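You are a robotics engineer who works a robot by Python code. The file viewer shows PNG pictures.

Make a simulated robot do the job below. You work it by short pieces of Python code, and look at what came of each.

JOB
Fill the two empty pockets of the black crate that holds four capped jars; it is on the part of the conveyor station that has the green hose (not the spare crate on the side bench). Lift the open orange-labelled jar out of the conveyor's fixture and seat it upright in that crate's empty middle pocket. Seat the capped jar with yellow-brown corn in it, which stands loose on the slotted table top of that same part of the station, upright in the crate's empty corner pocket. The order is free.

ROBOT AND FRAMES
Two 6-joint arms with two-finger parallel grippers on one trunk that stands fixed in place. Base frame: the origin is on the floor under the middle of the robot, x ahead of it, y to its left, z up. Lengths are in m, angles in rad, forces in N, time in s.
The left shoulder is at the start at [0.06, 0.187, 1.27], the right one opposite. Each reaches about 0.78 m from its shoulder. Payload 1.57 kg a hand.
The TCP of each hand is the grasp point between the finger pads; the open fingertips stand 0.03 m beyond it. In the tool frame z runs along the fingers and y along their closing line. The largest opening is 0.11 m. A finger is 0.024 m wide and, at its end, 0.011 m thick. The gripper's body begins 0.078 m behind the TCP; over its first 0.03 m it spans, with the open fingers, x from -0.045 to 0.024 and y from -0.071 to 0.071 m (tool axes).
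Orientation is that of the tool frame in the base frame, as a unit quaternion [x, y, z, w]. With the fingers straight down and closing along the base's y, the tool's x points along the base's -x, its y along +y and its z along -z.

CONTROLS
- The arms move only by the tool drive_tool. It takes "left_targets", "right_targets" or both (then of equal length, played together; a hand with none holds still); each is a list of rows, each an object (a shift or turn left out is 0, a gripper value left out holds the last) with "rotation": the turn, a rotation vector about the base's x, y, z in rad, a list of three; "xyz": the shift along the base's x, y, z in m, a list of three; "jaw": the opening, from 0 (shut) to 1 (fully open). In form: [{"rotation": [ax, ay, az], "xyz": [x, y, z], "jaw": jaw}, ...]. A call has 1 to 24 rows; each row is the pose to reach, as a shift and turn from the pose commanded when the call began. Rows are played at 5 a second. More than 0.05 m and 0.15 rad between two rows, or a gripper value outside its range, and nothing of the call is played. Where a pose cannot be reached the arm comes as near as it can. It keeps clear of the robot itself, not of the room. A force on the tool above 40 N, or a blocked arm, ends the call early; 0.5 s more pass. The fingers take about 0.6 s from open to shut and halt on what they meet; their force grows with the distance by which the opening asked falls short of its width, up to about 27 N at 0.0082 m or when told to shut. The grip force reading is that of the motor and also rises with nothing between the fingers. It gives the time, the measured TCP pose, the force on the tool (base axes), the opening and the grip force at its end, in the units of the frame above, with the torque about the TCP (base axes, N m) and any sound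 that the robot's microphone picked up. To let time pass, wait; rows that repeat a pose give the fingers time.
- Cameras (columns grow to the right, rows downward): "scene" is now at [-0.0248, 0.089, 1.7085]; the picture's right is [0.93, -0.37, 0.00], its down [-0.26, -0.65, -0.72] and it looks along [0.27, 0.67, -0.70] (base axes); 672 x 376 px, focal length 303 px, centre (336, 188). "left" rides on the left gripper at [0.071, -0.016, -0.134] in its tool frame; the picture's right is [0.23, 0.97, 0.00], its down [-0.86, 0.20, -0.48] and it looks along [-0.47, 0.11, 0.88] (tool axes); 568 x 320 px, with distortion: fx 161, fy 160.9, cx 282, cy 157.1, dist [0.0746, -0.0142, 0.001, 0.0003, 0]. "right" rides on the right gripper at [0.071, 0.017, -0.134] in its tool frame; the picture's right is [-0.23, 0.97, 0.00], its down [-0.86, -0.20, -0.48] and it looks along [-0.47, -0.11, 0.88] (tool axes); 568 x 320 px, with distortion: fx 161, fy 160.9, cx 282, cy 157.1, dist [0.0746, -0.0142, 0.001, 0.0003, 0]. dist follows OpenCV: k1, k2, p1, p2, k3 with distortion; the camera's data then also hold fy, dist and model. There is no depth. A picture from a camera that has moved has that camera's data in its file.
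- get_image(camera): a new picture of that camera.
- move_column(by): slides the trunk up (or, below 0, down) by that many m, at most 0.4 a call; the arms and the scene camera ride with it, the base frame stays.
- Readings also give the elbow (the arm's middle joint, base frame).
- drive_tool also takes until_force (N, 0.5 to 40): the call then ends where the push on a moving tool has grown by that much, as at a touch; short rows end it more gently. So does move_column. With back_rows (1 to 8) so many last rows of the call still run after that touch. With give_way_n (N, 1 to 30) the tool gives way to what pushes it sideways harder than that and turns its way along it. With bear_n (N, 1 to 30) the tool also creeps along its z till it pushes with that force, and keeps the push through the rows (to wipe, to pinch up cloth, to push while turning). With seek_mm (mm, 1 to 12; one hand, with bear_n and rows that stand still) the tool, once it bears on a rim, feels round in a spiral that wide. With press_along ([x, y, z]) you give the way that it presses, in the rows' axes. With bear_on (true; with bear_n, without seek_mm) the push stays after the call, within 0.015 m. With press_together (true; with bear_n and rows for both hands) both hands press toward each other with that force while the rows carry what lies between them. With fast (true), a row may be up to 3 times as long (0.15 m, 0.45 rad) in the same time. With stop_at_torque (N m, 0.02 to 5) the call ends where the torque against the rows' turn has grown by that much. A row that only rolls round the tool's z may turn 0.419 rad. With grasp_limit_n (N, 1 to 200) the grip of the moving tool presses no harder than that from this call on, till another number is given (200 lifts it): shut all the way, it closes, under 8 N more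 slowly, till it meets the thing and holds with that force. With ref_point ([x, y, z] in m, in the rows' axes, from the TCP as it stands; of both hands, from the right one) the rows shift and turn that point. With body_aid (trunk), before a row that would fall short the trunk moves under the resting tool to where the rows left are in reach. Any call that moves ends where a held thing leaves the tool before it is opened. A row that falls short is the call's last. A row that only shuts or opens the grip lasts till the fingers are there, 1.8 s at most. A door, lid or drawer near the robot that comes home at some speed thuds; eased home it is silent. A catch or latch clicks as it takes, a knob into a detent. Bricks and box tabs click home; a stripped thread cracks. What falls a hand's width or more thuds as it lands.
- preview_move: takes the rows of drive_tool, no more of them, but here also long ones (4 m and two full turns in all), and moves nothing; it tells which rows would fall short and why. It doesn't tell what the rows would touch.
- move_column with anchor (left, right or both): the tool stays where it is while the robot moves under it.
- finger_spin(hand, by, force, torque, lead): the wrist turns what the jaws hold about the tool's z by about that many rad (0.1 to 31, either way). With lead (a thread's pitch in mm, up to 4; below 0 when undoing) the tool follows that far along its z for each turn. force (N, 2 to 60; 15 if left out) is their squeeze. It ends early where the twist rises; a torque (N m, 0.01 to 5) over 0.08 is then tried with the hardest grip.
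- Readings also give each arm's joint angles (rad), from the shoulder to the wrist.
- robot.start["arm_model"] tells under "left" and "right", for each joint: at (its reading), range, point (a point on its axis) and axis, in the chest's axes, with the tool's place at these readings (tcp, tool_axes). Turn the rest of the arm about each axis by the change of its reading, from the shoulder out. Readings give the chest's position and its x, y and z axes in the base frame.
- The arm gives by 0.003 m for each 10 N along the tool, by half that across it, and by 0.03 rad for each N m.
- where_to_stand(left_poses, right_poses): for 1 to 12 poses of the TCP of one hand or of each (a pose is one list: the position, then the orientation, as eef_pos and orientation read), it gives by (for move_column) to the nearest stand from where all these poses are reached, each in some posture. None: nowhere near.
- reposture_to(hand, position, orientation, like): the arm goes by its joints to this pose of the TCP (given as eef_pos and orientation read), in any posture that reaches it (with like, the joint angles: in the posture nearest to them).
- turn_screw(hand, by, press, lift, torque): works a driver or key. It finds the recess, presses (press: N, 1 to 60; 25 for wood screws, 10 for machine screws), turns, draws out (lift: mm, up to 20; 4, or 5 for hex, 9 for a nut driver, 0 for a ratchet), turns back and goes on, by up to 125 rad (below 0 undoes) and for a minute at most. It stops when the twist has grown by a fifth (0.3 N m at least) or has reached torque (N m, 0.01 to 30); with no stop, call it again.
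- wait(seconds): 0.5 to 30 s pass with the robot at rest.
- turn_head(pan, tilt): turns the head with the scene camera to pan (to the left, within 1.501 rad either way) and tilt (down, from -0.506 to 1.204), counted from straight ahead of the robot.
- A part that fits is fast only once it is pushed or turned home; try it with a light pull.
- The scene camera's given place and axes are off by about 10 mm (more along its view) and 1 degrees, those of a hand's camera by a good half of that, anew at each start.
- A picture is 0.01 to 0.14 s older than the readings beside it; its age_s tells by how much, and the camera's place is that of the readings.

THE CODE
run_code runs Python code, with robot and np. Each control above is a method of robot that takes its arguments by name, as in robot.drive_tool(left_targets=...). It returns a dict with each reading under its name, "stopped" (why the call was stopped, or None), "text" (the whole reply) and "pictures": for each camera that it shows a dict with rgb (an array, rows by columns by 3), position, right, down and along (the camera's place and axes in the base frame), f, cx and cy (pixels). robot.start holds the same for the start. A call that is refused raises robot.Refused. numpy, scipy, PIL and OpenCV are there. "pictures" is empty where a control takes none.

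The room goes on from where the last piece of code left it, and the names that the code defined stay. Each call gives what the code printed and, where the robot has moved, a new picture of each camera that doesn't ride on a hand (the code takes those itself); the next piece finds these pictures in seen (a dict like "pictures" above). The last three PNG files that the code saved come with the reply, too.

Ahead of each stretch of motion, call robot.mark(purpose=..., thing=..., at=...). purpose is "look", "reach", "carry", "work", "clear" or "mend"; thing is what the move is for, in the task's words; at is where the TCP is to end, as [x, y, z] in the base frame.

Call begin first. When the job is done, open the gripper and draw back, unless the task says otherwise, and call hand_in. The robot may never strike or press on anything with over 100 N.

Request:
begin()

```text
The code runs in /workdir/runs/start0.
t: 0.0
left_eef_pos: [0.1718, 0.5222, 1.2566]
left_orientation: [0.0, 1.0, 0.0, 0.0]
left_force: [-1.4, 0.0, 0.4]
left_ft_torque: [-0.01, 0.0, 0.02]
left_width: 0.1098
left_grasp_force: 0.1
left_joint angles: [1.25, 0.239, 0.0, 1.616, 0.0, 1.285, -1.25]
left_elbow: [0.0946, 0.2815, 1.5408]
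right_eef_pos: [0.3992, 0.0746, 1.2407]
right_orientation: [0.001, 1.0, 0.0, 0.0]
right_force: [1.0, 0.5, 0.1]
right_ft_torque: [0.02, 0.0, 0.02]
right_width: 0.1098
right_grasp_force: 0.0
right_joint angles: [-0.656, 0.536, 0.0, 1.222, 0.0, 1.384, 0.656]
right_elbow: [0.2005, -0.0802, 1.4999]
trunk travel left (down, up): [-0.798, 0.192]
chest position: [0.0013, 0.0021, 1.2701]
chest axes: [[1.0, 0.0, -0.0004], [0.0, 1.0, -0.0016], [0.0004, 0.0016, 1.0]]
head pan, tilt: [1.19, 0.77]
at 0 s; pictures: scene
```

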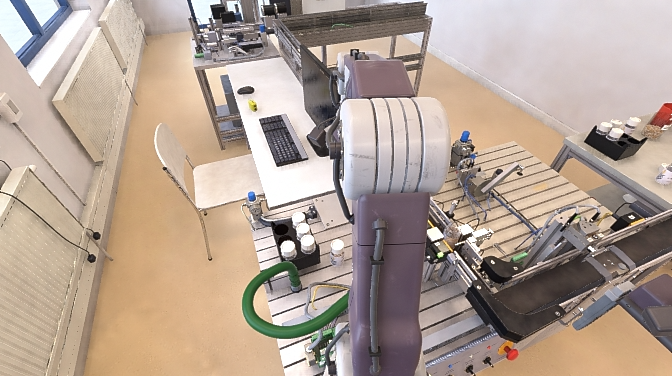

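```python
from PIL import Image
import cv2, json
def save(p,name,scale=2,crop=None):
    im=Image.fromarray(p['rgb'])
    if crop: im=im.crop(crop)
    im=im.resize((int(im.width*scale),int(im.height*scale)),Image.LANCZOS)
    im.save(name)
print({k:(v if k not in('pictures',) else None) for k,v in robot.start.items()})
P={}
for c in ['scene','left','right']:
    r=robot.get_image(camera=c)
    p=r['pictures'][c]; P[c+'0']=p
    print(c,{k:v for k,v in p.items() if k!='rgb'})
    save(p,c+'0.png',2.5)
```

```text
{'stopped': None, 'text': 't: 0.0\nleft_eef_pos: [0.1718, 0.5222, 1.2566]\nleft_orientation: [0.0, 1.0, 0.0, 0.0]\nleft_force: [-1.4, 0.0, 0.4]\nleft_ft_torque: [-0.01, 0.0, 0.02]\nleft_width: 0.1098\nleft_grasp_force: 0.1\nleft_joint angles: [1.25, 0.239, 0.0, 1.616, 0.0, 1.285, -1.25]\nleft_elbow: [0.0946, 0.2815, 1.5408]\nright_eef_pos: [0.3992, 0.0746, 1.2407]\nright_orientation: [0.001, 1.0, 0.0, 0.0]\nright_force: [1.0, 0.5, 0.1]\nright_ft_torque: [0.02, 0.0, 0.02]\nright_width: 0.1098\nright_grasp_force: 0.0\nright_joint angles: [-0.656, 0.536, 0.0, 1.222, 0.0, 1.384, 0.656]\nright_elbow: [0.2005, -0.0802, 1.4999]\ntrunk travel left (down, up): [-0.798, 0.192]\nchest position: [0.0013, 0.0021, 1.2701]\nchest axes: [[1.0, 0.0, -0.0004], [0.0, 1.0, -0.0016], [0.0004, 0.0016, 1.0]]\nhead pan, tilt: [1.19, 0.77]', 't': 0.0, 'left_eef_pos': [0.1718, 0.5222, 1.2566], 'left_orientation': [0.0, 1.0, 0.0, 0.0], 'left_force': [-1.4, 0.0, 0.4], 'left_ft_torque': [-0.01, 0.0, 0.02], 'left_width': 0.1098, 'left_grasp_force': 0.1, 'left_joint angles': [1.25, 0.239, 0.0, 1.616, 0.0, 1.285, -1.25], 'left_elbow': [0.0946, 0.2815, 1.5408], 'right_eef_pos': [0.3992, 0.0746, 1.2407], 'right_orientation': [0.001, 1.0, 0.0, 0.0], 'right_force': [1.0, 0.5, 0.1], 'right_ft_torque':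 [0.02, 0.0, 0.02], 'right_width': 0.1098, 'right_grasp_force': 0.0, 'right_joint angles': [-0.656, 0.536, 0.0, 1.222, 0.0, 1.384, 0.656], 'right_elbow': [0.2005, -0.0802, 1.4999], 'trunk travel left (down, up)': [-0.798, 0.192], 'chest position': [0.0013, 0.0021, 1.2701], 'chest axes': [[1.0, 0.0, -0.0004], [0.0, 1.0, -0.0016], [0.0004, 0.0016, 1.0]], 'head pan, tilt': [1.19, 0.77], 'pictures': None, 'arm_model': {'left': {'at': [1.24913, 0.23894, 0.0, 1.6167, -0.00035, 1.28526, -1.24896], 'range': [[-2.25147, 2.25147], [-0.31416, 2.70526], [0.0, 0.0], [0.03491, 2.56563], [-2.86234, 2.86234], [-0.95993, 2.00713], [-3.00197, 3.00197]], 'point': [[0.0595, 0.1855, -0.0993], [0.0594, 0.1853, 0.0007], [0.0658, 0.2044, 0.084], [0.091, 0.2798, 0.2705], [0.1183, 0.3619, 0.2801], [0.1702, 0.5176, 0.2323], [0.1702, 0.5178, 0.1623]], 'axis': [[-0.0004, -0.0016, 1.0], [-0.9487, 0.3161, 0.0001], [0.0, 0.0, 0.0], [-0.9487, 0.3161, 0.0001], [-0.3035, -0.9109, 0.2794], [-0.9487, 0.3162, 0.0004], [-0.0004, -0.0024, 1.0]], 'slides': [False, False, False, False, False, False, False], 'tcp': [0.1703, 0.5182, -0.0107], 'tool_axes': [[-1.0, -0.0001, -0.0004], [-0.0001, 1.0, 0.0024], [0.0004, 0.0024, -1.0]]}, 'right': {'at': [-0.65607, 0.53582, 0.0, 1.22103, 0.00035, 1.3844, 0.65589], 'range': [[-2.25147, 2.25147], [-0.31416, 2.70526], [0.0, 0.0], [0.03491, 2.56563], [-2.86234, 2.86234], [-0.95993, 2.00713], [-3.00197, 3.00197]], 'point': [[0.0595, -0.1893, -0.0999], [0.0594, -0.1894, 0.0001], [0.0941, -0.1628, 0.0738], [0.1977, -0.0833, 0.2289], [0.2652, -0.0314, 0.2469], [0.3983, 0.0711, 0.2155], [0.3983, 0.0713, 0.1455]], 'axis': [[0.0004, 0.0016, -1.0], [-0.61, 0.7924, 0.001], [0.0, 0.0, 0.0], [-0.61, 0.7924, 0.001], [0.7788, 0.5997, -0.1837], [-0.6099, 0.7925, 0.0014], [0.0005, 0.0021, -1.0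]], 'slides': [False, False, False, False, False, False, False], 'tcp': [0.3984, 0.0716, -0.0275], 'tool_axes': [[-1.0, 0.0, -0.0005], [0.0, 1.0, 0.0021], [0.0005, 0.0021, -1.0]]}}}
scene {'position': array([-0.0248,  0.089 ,  1.7085]), 'right': array([ 9.286e-01, -3.711e-01,  2.000e-04]), 'down': array([-0.2584, -0.647 , -0.7174]), 'along': array([ 0.2663,  0.6661, -0.6967]), 'f': 303.3, 'cx': 336.0, 'cy': 188.0, 'age_s': 0.111}
left {'position': array([0.1009, 0.5052, 1.3923]), 'right': array([-0.2266,  0.974 , -0.0017]), 'down': array([0.8555, 0.1999, 0.4777]), 'along': array([ 0.4657,  0.1068, -0.8785]), 'f': 161.0, 'cx': 282.0, 'cy': 157.1, 'fy': 160.9, 'dist': array([ 0.0746, -0.0142,  0.001 ,  0.0003,  0.    ]), 'model': 'radial', 'age_s': 0.113}
right {'position': array([0.3275, 0.0913, 1.3743]), 'right': array([ 2.27e-01,  9.74e-01, -1.00e-04]), 'down': array([ 0.8545, -0.199 ,  0.4797]), 'along': array([ 0.4671, -0.109 , -0.8775]), 'f': 161.0, 'cx': 282.0, 'cy': 157.1, 'fy': 160.9, 'dist': array([ 0.0746, -0.0142,  0.001 ,  0.0003,  0.    ]), 'model': 'radial', 'age_s': 0.11}
at 0 s; pictures: scene0.png, left0.png, right0.png
```

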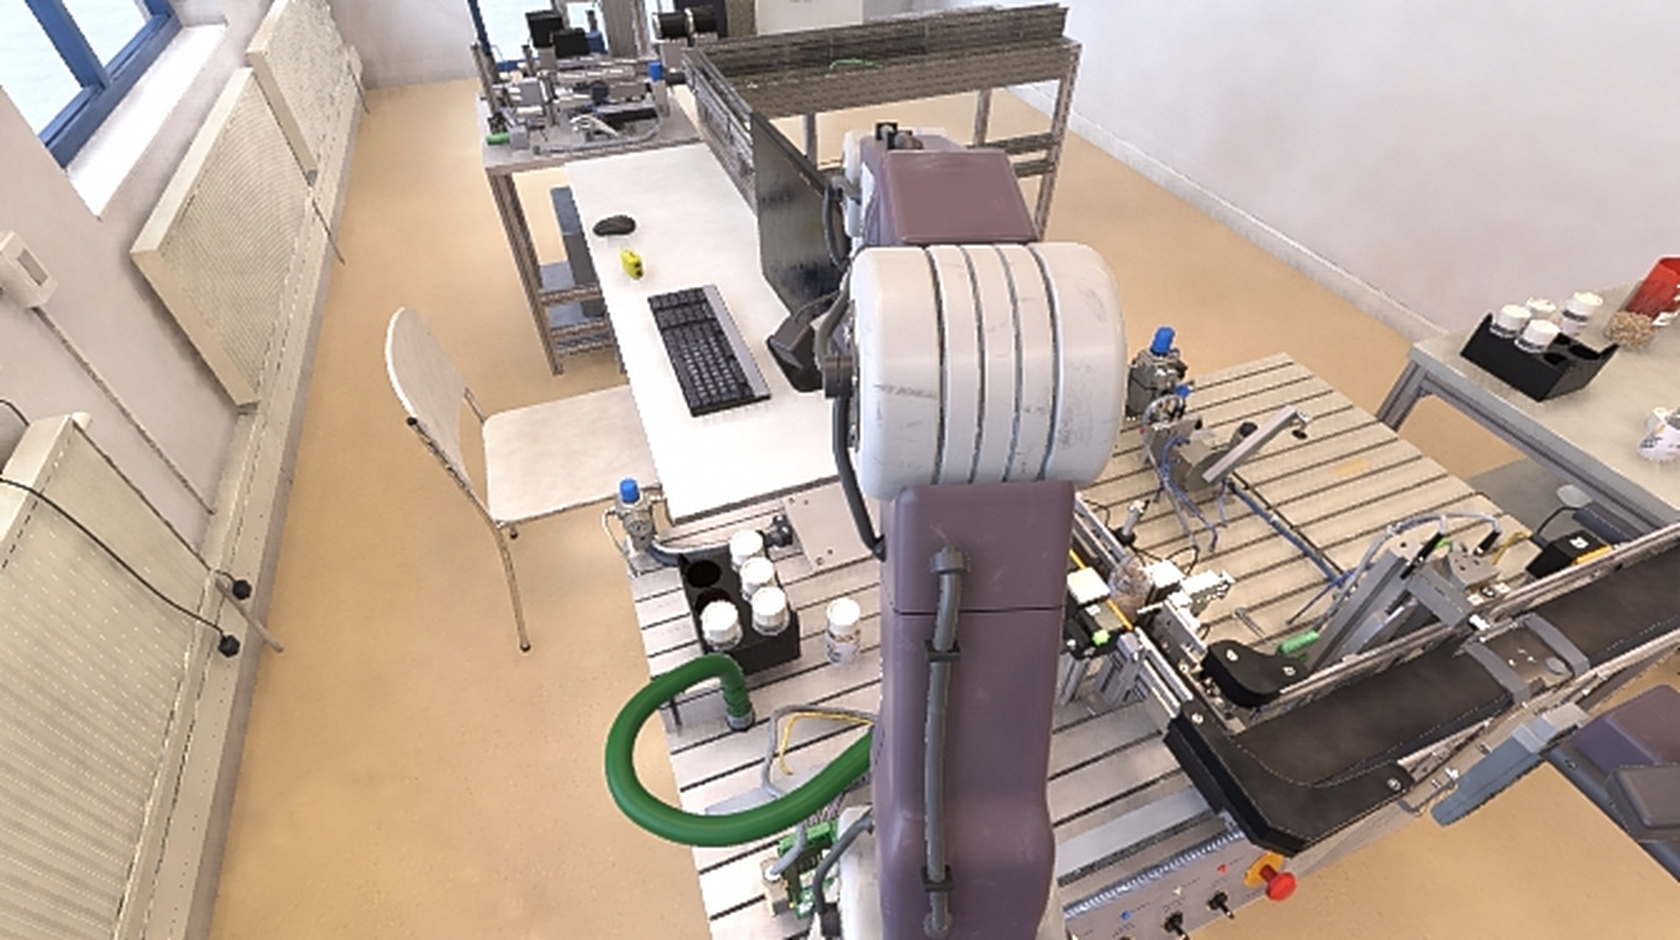

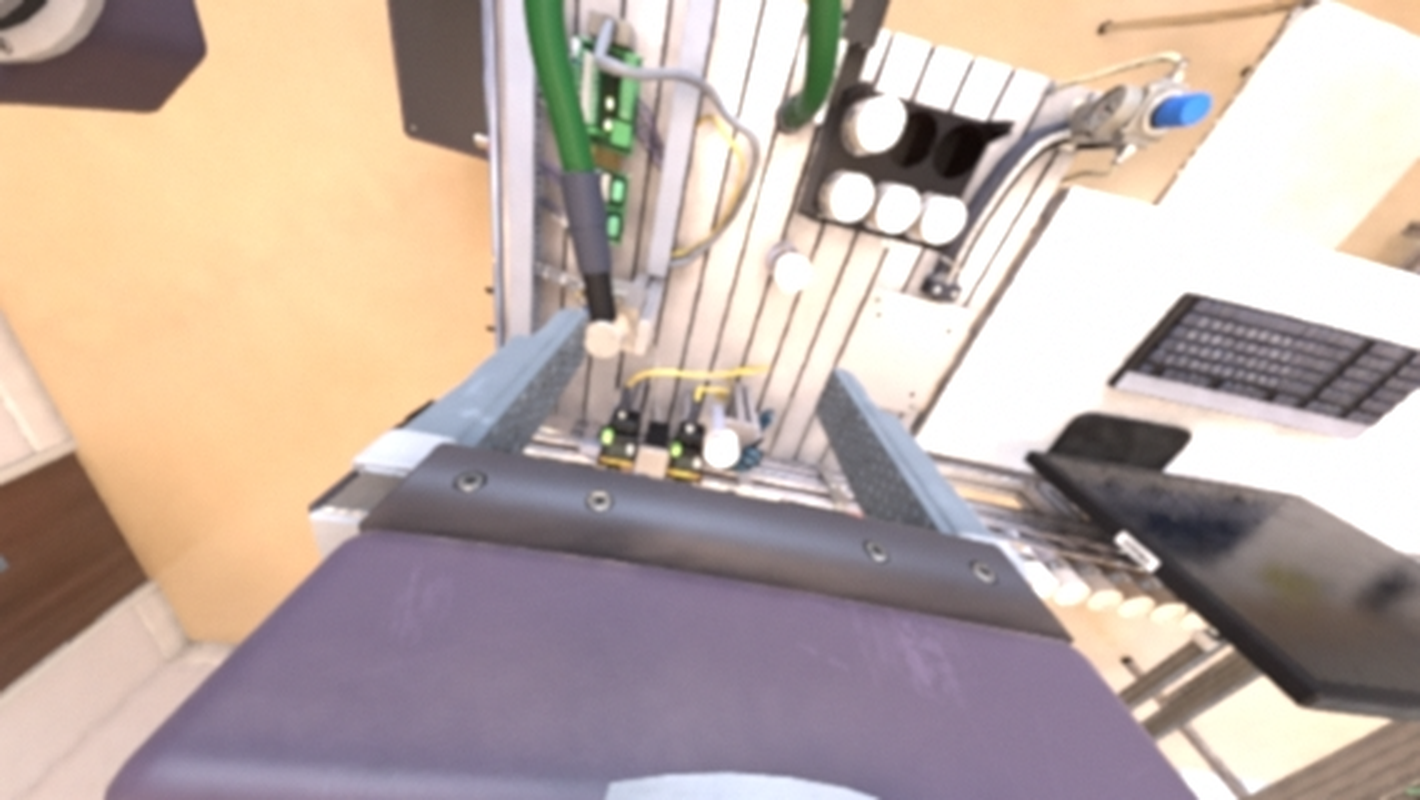

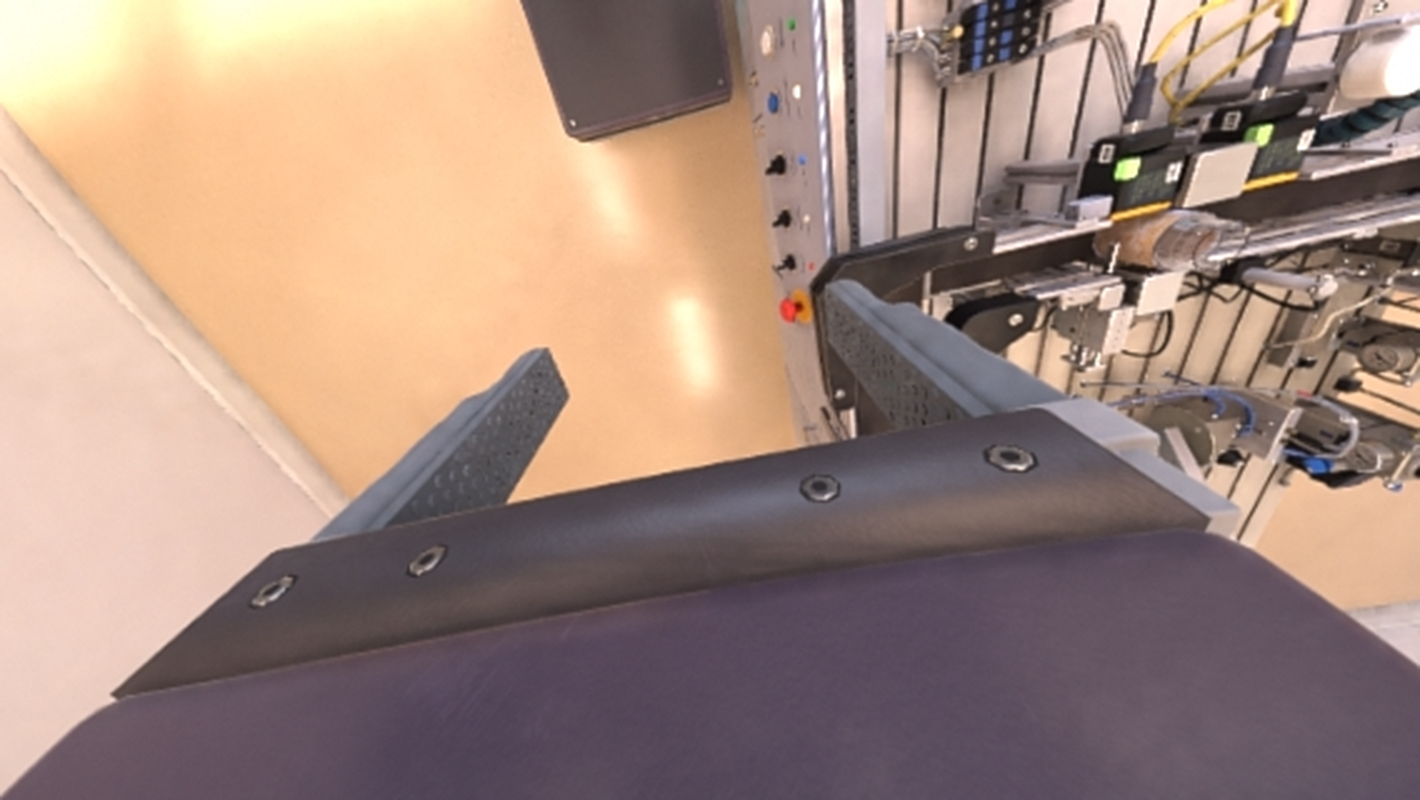

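```python
def ray(p,u,v):
    if 'dist' in p:
        K=np.array([[p['f'],0,p['cx']],[0,p['fy'],p['cy']],[0,0,1]])
        xy=cv2.undistortPointsIter(np.array([[[u,v]]],float),K,np.array(p['dist'],float),None,None,(3,100,1e-9))[0,0]
    else: xy=((u-p['cx'])/p['f'],(v-p['cy'])/p['f'])
    d=np.array(p['right'])*xy[0]+np.array(p['down'])*xy[1]+np.array(p['along'])
    return np.array(p['position']),d/np.linalg.norm(d)
def proj(p,X):
    X=np.atleast_2d(X)-np.array(p['position'])
    c=np.stack([X@np.array(p['right']),X@np.array(p['down']),X@np.array(p['along'])],1)
    if 'dist' in p:
        K=np.array([[p['f'],0,p['cx']],[0,p['fy'],p['cy']],[0,0,1]])
        return cv2.projectPoints(c,np.zeros(3),np.zeros(3),K,np.array(p['dist'],float))[0][:,0]
    return c[:,:2]/c[:,2:]*p['f']+[p['cx'],p['cy']]
def atz(p,u,v,z):
    o,d=ray(p,u,v); return o+d*(z-o[2])/d[2]
def tri(*obs):
    A=np.zeros((3,3));b=np.zeros(3);rs=[]
    for p,u,v in obs:
        o,d=ray(p,u,v);M=np.eye(3)-np.outer(d,d);A+=M;b+=M@o;rs.append((o,M))
    X=np.linalg.solve(A,b)
    return X.round(4),[round(float(np.linalg.norm(M@(X-o))),4) for o,M in rs]
from PIL import ImageDraw
def zoom(p,name,box,s=8,pts=None,gamma=1.0,step=10,lines=None):
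    x0,y0,x1,y1=box
    a=p['rgb'].astype(float)/255
    a=(np.clip(a,0,1)**gamma*255).astype(np.uint8)
    im=Image.fromarray(a).crop(box).resize(((x1-x0)*s,(y1-y0)*s),Image.BICUBIC)
    d=ImageDraw.Draw(im)
    T=lambda u,v:((u-x0+0.5)*s,(v-y0+0.5)*s)
    for x in range((x0//step+1)*step,x1,step):
        X=T(x,0)[0]; d.line([X,0,X,8],fill=(255,0,0)); d.text((X+2,8),str(x),fill=(255,0,0))
    for y in range((y0//step+1)*step,y1,step):
        Y=T(0,y)[1]; d.line([0,Y,8,Y],fill=(255,0,0)); d.text((10,Y-5),str(y),fill=(255,0,0))
    for x in range((x0//step+1)*step,x1,step):
        for y in range((y0//step+1)*step,y1,step):
            X,Y=T(x,y); d.ellipse([X-1,Y-1,X+1,Y+1],fill=(255,0,0))
    if pts is not None:
        for u,v in pts:
            X,Y=T(u,v); d.ellipse([X-2,Y-2,X+2,Y+2],fill=(0,255,255))
    if lines is not None:
        for L in lines:
            d.line([T(u,v) for u,v in L],fill=(0,255,0),width=1)
    im.save(name)
def avg(cam,n=6):
    ps=[robot.get_image(camera=cam)['pictures'][cam] for i in range(n)]
    p=dict(ps[-1]); p['rgb']=np.mean([q['rgb'].astype(float) for q in ps],0).round().astype(np.uint8); return p
for c in ['scene','left','right']: P[c+'0']=avg(c)
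zoom(P['scene0'],'a.png',(240,180,370,300),9)
zoom(P['scene0'],'b.png',(410,180,530,300),9)
zoom(P['right0'],'c.png',(400,0,568,160),7)
```

```text
at 0 s; pictures: a.png, b.png, c.png
```

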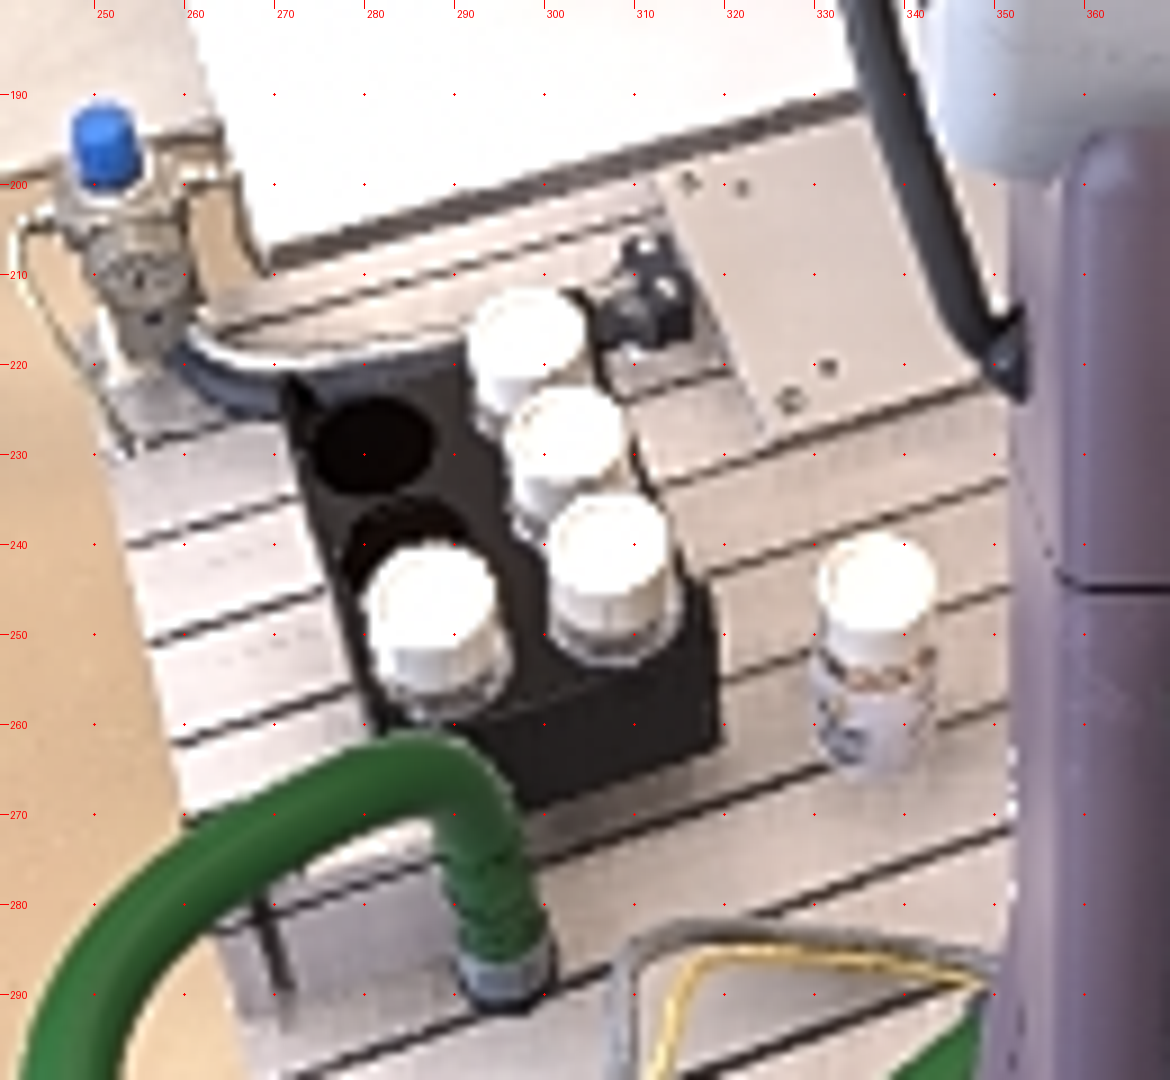

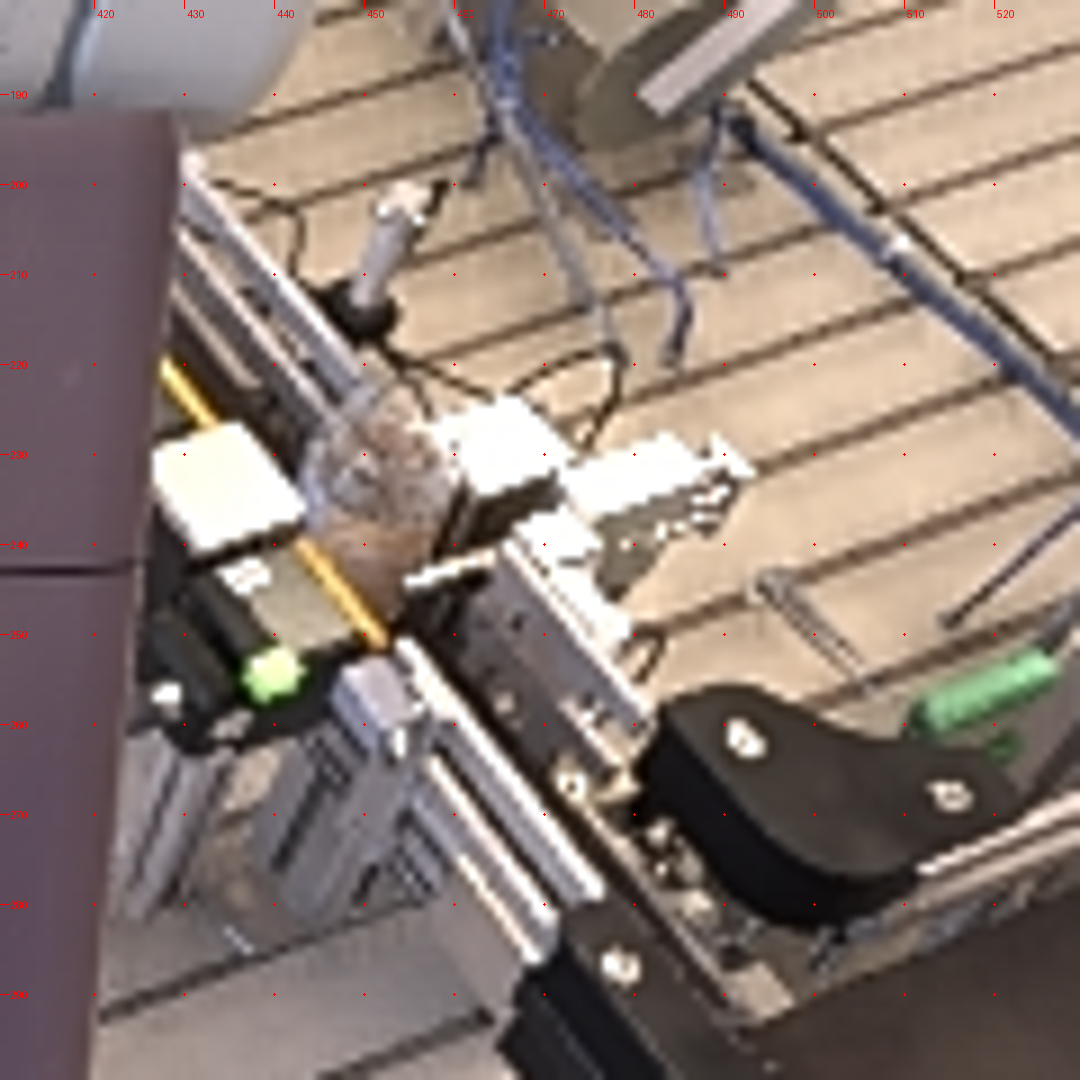

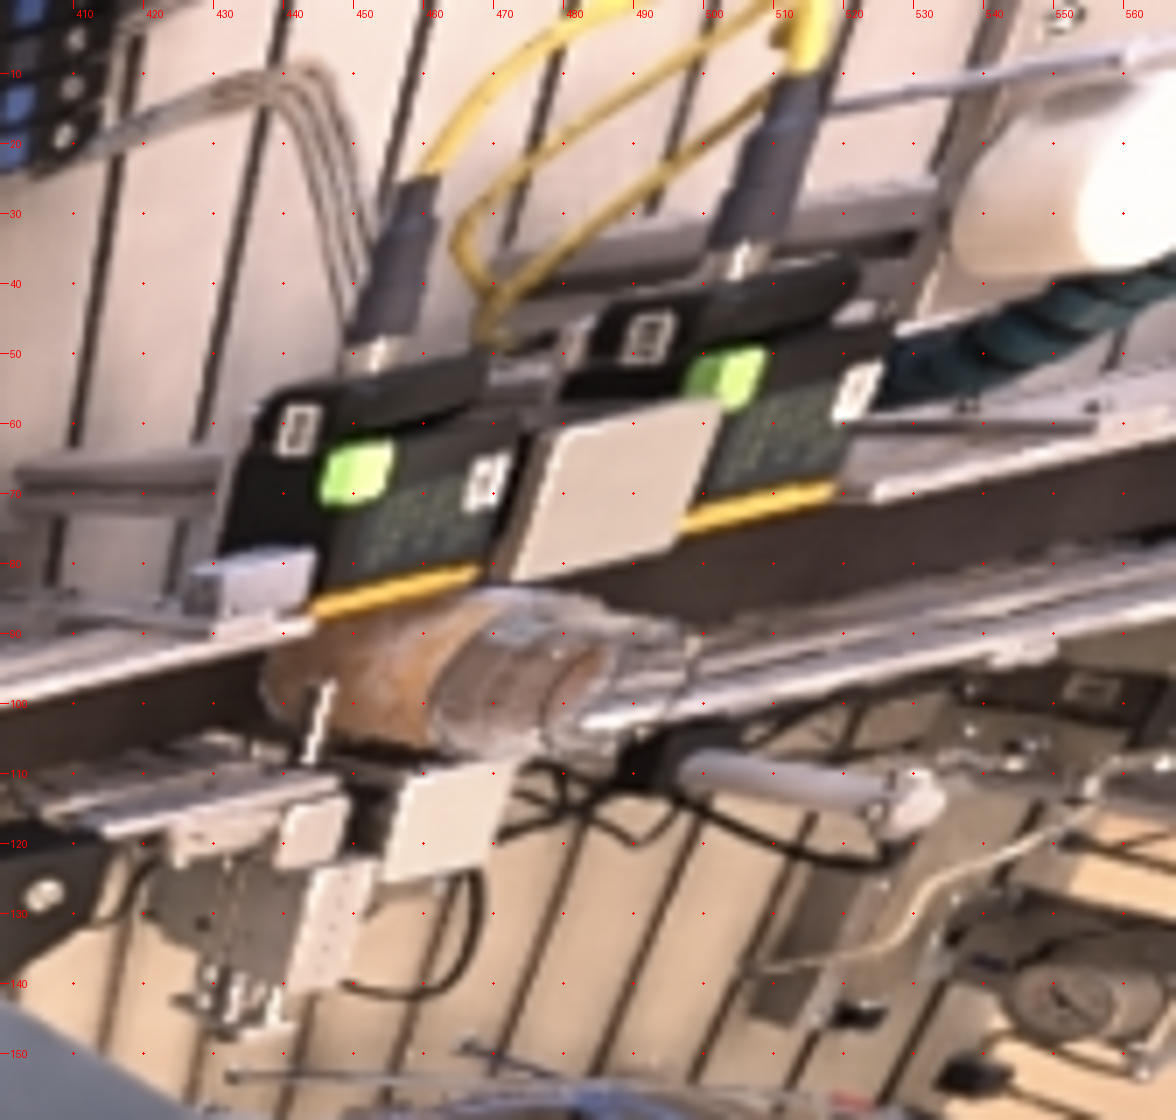

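```python
zoom(P['left0'],'a.png',(290,10,430,130),9,gamma=1.5)
zoom(P['left0'],'b.png',(200,90,360,220),8,gamma=1.5)
zoom(P['left0'],'c.png',(290,10,430,130),9,gamma=0.6)
```

```text
at 0 s; pictures: a.png, b.png, c.png
```

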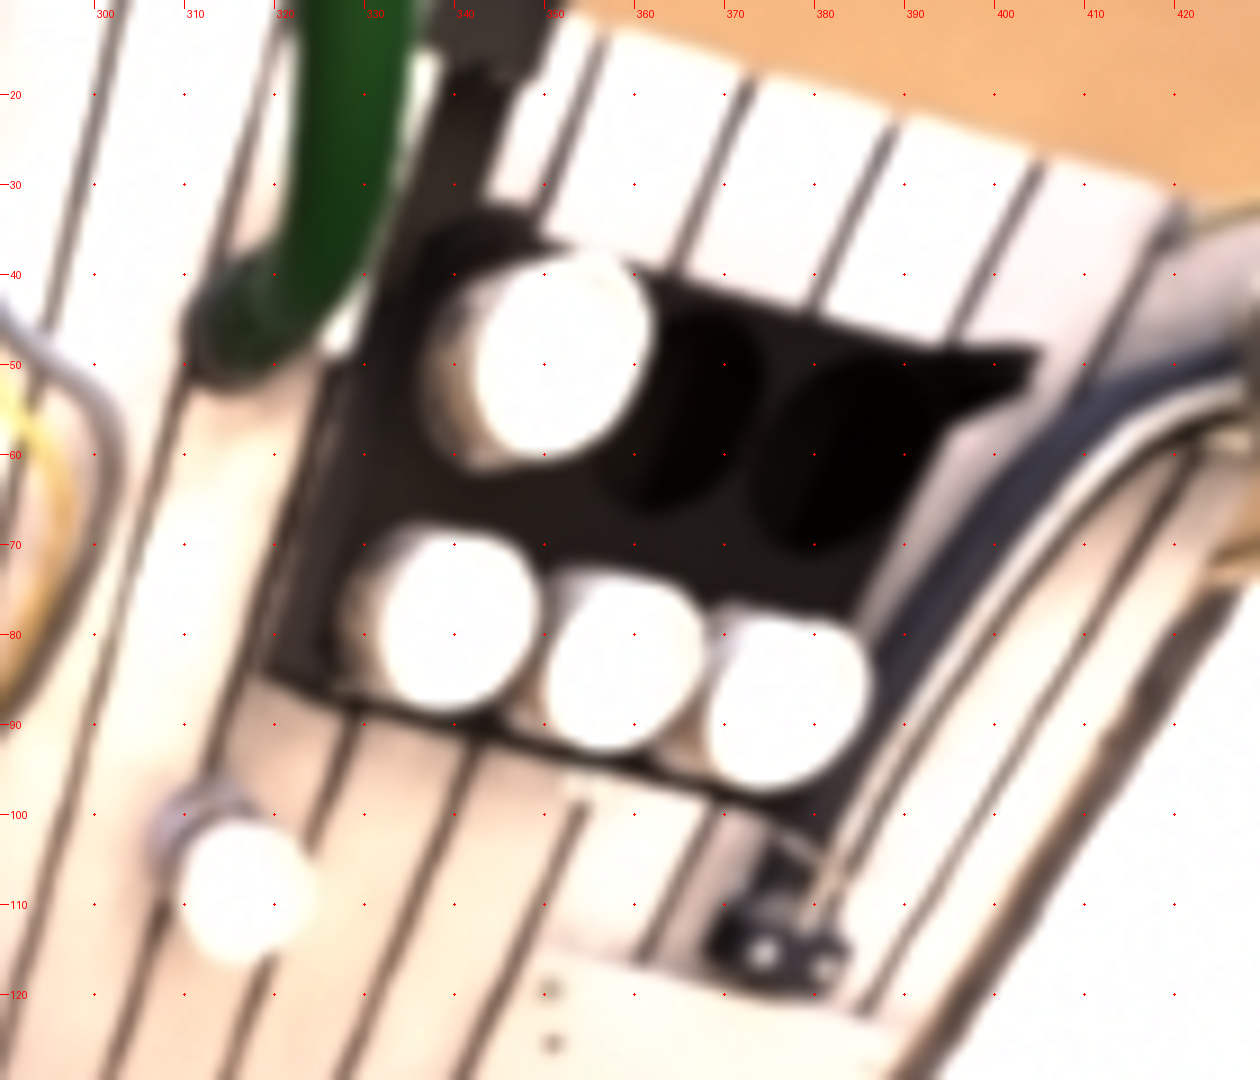

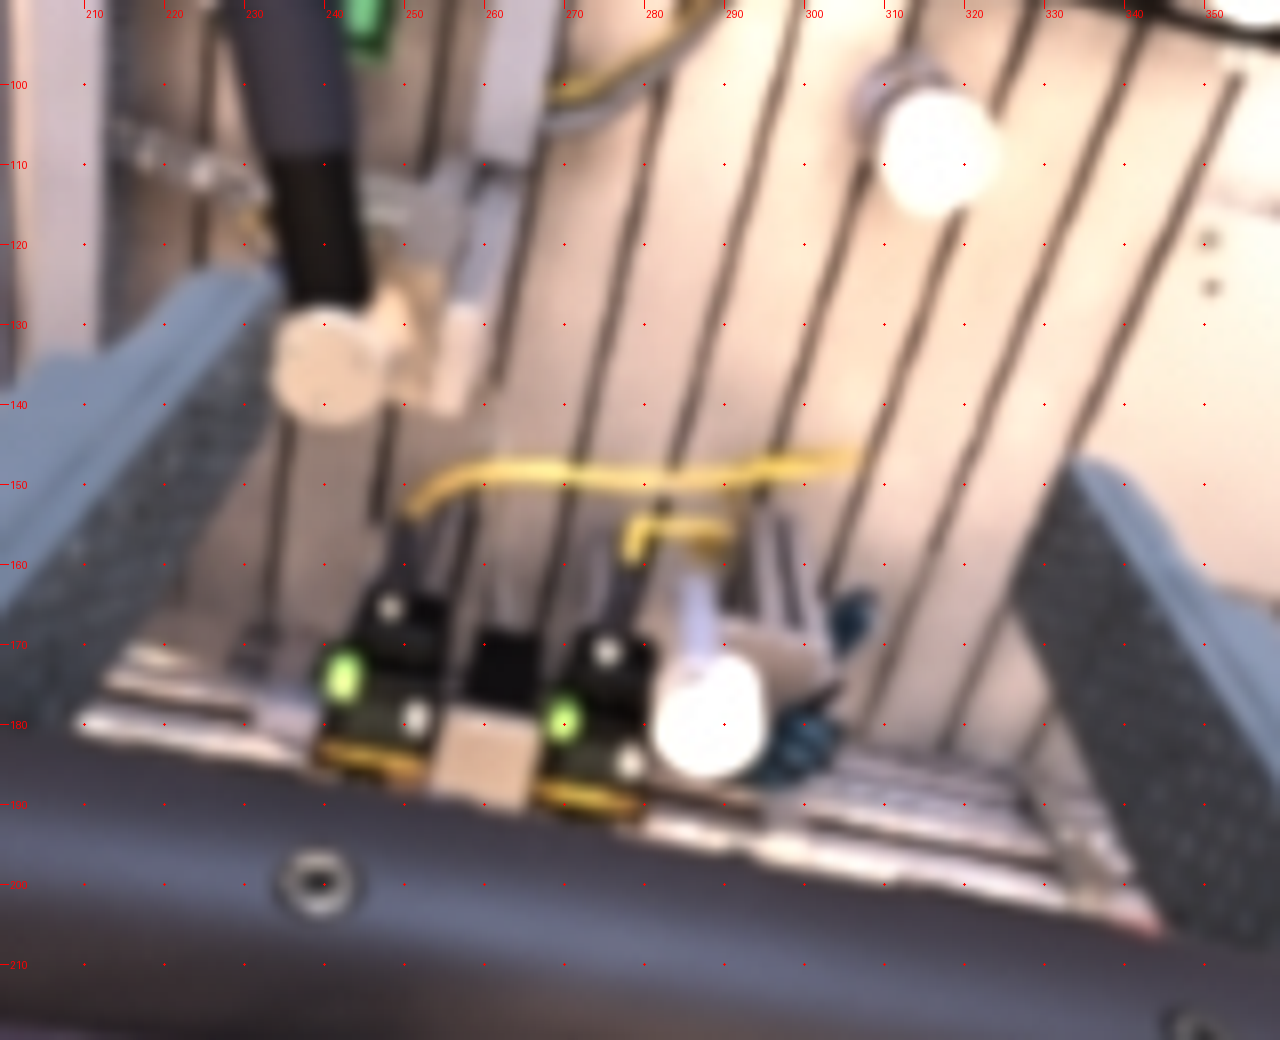

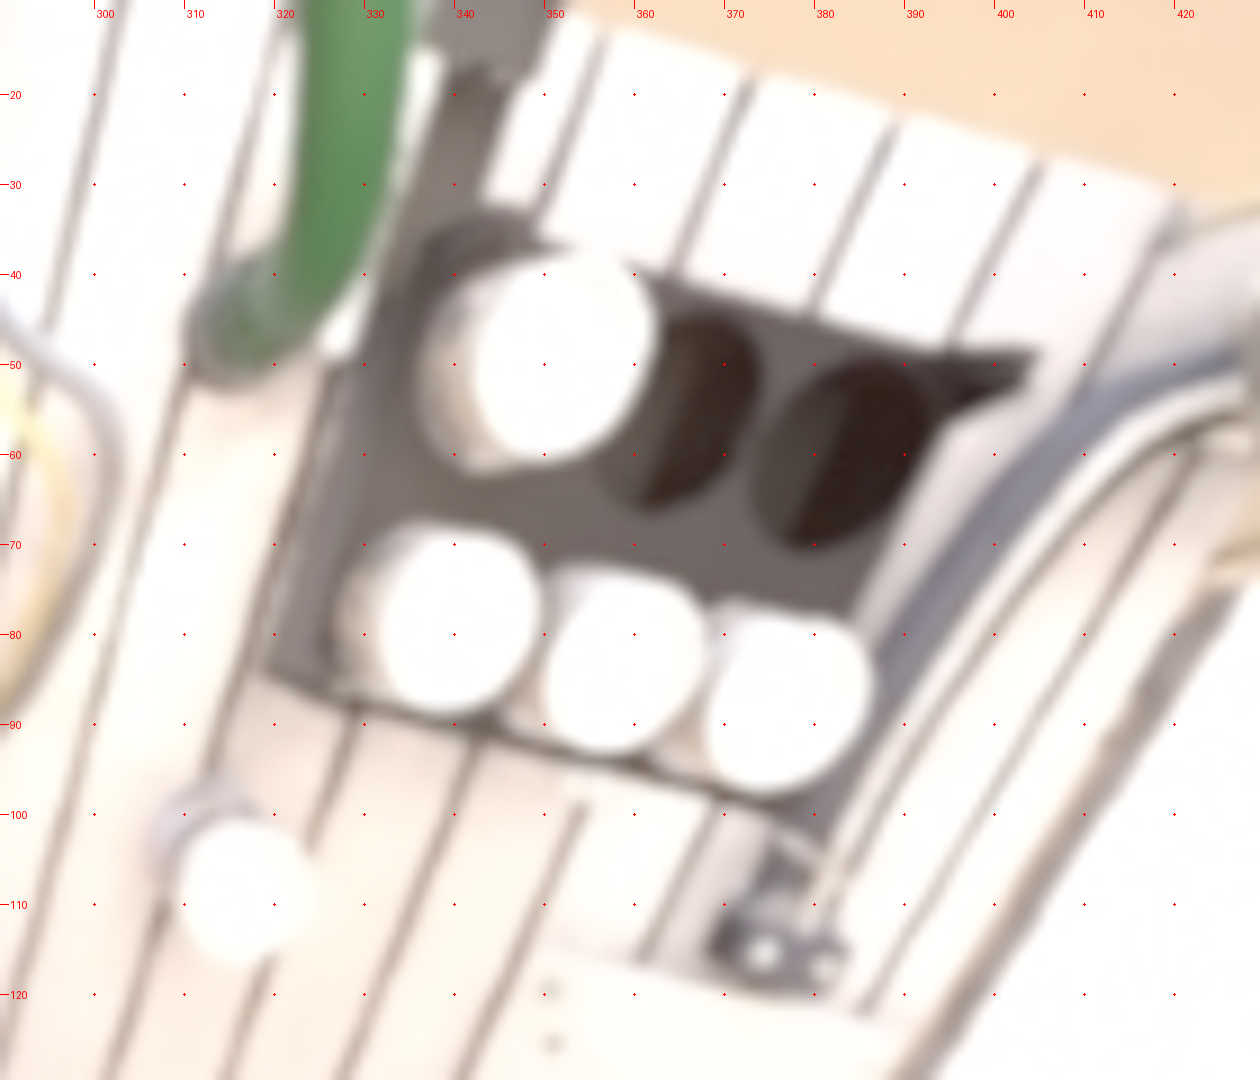

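```python
S,L,R=P['scene0'],P['left0'],P['right0']
print('loose cap',tri((S,337,244),(L,317,108.7)))
print('cap A (near,left)',tri((S,287.7,245.3),(L,352.3,49.5)))
print('cap B (near,right)',tri((S,307.3,239.6),(L,341,78.7)))
print('cap C',tri((S,302.6,227.5),(L,359.2,83.5)))
print('cap D',tri((S,298.2,216.3),(L,377.3,88)))
print('corner pocket',tri((S,281,229),(L,382.7,60)))
print('mid pocket',tri((S,285,240.5),(L,364.5,55.3)))
print('plate screw',tri((S,327.4,224),(L,350.7,119.4)),tri((S,331.5,220.3),(L,351,125.4)))
print('hose foot',tri((S,296,287.5),(L,316,46)))
print('crate bottom corner',tri((S,319.5,262),(L,318.5,84.5)))
print('crate horn',tri((S,271.5,221),(L,405,48.5)))
print('blue knob',tri((S,251,193.5),(L,480,42)))
print('LED1',tri((S,440,254.3),(L,242.3,174),(R,450.5,67)), tri((L,242.3,174),(R,450.5,67)))
print('LED2',tri((L,270,179.6),(R,504,53.5)))
print('block',tri((S,434.7,233.6),(L,259.8,184.3),(R,487,69.3)),tri((L,259.8,184.3),(R,487,69.3)))
print('block2',tri((S,464.3,229),(R,463.3,116.7)))
print('jar top',tri((S,452.3,227.5),(R,489.5,98)))
print('white cyl',tri((L,288,180),(R,567,21)))
print('post',tri((S,454.2,201.8),(R,530.5,113.5)))
```

```text
loose cap (array([0.1878, 0.6306, 0.8873]), [0.007, 0.007])
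cap A (near,left) (array([0.0358, 0.6507, 0.9379]), [0.0048, 0.0048])
cap B (near,right) (array([0.097 , 0.6514, 0.934 ]), [0.0062, 0.0062])
cap C (array([0.0971, 0.6971, 0.9413]), [0.0056, 0.0056])
cap D (array([0.0969, 0.7408, 0.9493]), [0.0051, 0.0051])
corner pocket (array([0.0355, 0.7414, 0.911 ]), [0.0041, 0.0041])
mid pocket (array([0.0355, 0.6955, 0.9056]), [0.0048, 0.0048])
plate screw (array([0.2088, 0.7787, 0.812 ]), [0.0067, 0.0067]) (array([0.2294, 0.7897, 0.8116]), [0.0069, 0.0069])
hose foot (array([0.0286, 0.5896, 0.7861]), [0.0058, 0.0058])
crate bottom corner (array([0.1244, 0.6249, 0.8278]), [0.0055, 0.0055])
crate horn (array([0.0121, 0.7585, 0.9453]), [0.005, 0.005])
blue knob (array([-0.0243,  0.8855,  0.9665]), [0.0027, 0.0027])
LED1 (array([0.425 , 0.4413, 0.959 ]), [0.0133, 0.0065, 0.0088]) (array([0.4195, 0.4455, 0.9554]), [0.0031, 0.0031])
LED2 (array([0.4187, 0.5371, 0.9592]), [0.003, 0.003])
block (array([0.4459, 0.5033, 0.9699]), [0.0144, 0.0071, 0.009]) (array([0.44  , 0.5077, 0.9662]), [0.0027, 0.0027])
block2 (array([0.5223, 0.4588, 1.0037]), [0.0063, 0.0063])
jar top (array([0.4774, 0.4642, 1.0304]), [0.0028, 0.0028])
white cyl (array([0.3816, 0.5879, 0.9944]), [0.0029, 0.0029])
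post (array([0.5217, 0.5271, 1.0507]), [0.0076, 0.0076])
at 0 s; pictures: none, as the robot has not moved
```

```python
from scipy.spatial.transform import Rotation as Rot
st=robot.start
def toolpts(pos,q,pts): return np.array(pos)+Rot.from_quat(q).apply(pts)
tips=[[sx*0.012,sy*w,0.03] for sx in(-1,1) for sy in(-1,1) for w in (0.055,0.066)]
zoom(L,'a.png',(180,100,380,220),7,pts=proj(L,toolpts(st['left_eef_pos'],st['left_orientation'],tips)))
zoom(S,'b.png',(230,230,380,376),7)
zoom(L,'c.png',(180,0,360,150),7)
hs=np.array([(296,287),(294,276),(291,268),(285,265),(275,268),(262,274),(252,284),(247,297),(248,310),(256,322),(270,330),(288,333),(305,330),(322,322),(338,309),(348,299)],float)
t=np.linspace(0,len(hs)-1,200); hs2=np.stack([np.interp(t,range(len(hs)),hs[:,i]) for i in(0,1)],1)
for uv in [(324,35),(327,20),(329,2),(217,2),(220,25),(225,48),(231,68)]:
    res=[tri((S,*h),(L,*uv)) for h in hs2]
    e=np.array([r[1][0] for r in res])
    idx=[i for i in range(200) if e[i]<=e[max(i-1,0)] and e[i]<=e[min(i+1,199)] and e[i]<0.01]
    print(uv,[(hs2[i].round(),res[i][0]) for i in idx])
```

```text
(324, 35) [(array([287., 266.]), array([0.0195, 0.5822, 0.9313])), (array([273., 331.]), array([-0.0905,  0.6866,  0.3025]))]
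(327, 20) [(array([280., 267.]), array([-0.0016,  0.5766,  0.9495])), (array([263., 326.]), array([-0.1169,  0.657 ,  0.448 ]))]
(329, 2) [(array([272., 269.]), array([-0.0235,  0.5685,  0.9614])), (array([255., 320.]), array([-0.1292,  0.6224,  0.5972])), (array([255., 321.]), array([-0.1298,  0.6226,  0.5903]))]
(217, 2) [(array([314., 326.]), array([0.0315, 0.3687, 0.992 ]))]
(220, 25) [(array([325., 320.]), array([0.0614, 0.3737, 0.9893]))]
(225, 48) [(array([337., 310.]), array([0.0956, 0.3845, 0.9907]))]
(231, 68) [(array([346., 301.]), array([0.1268, 0.3979, 0.9888]))]
at 0 s; pictures: a.png, b.png, c.png
```

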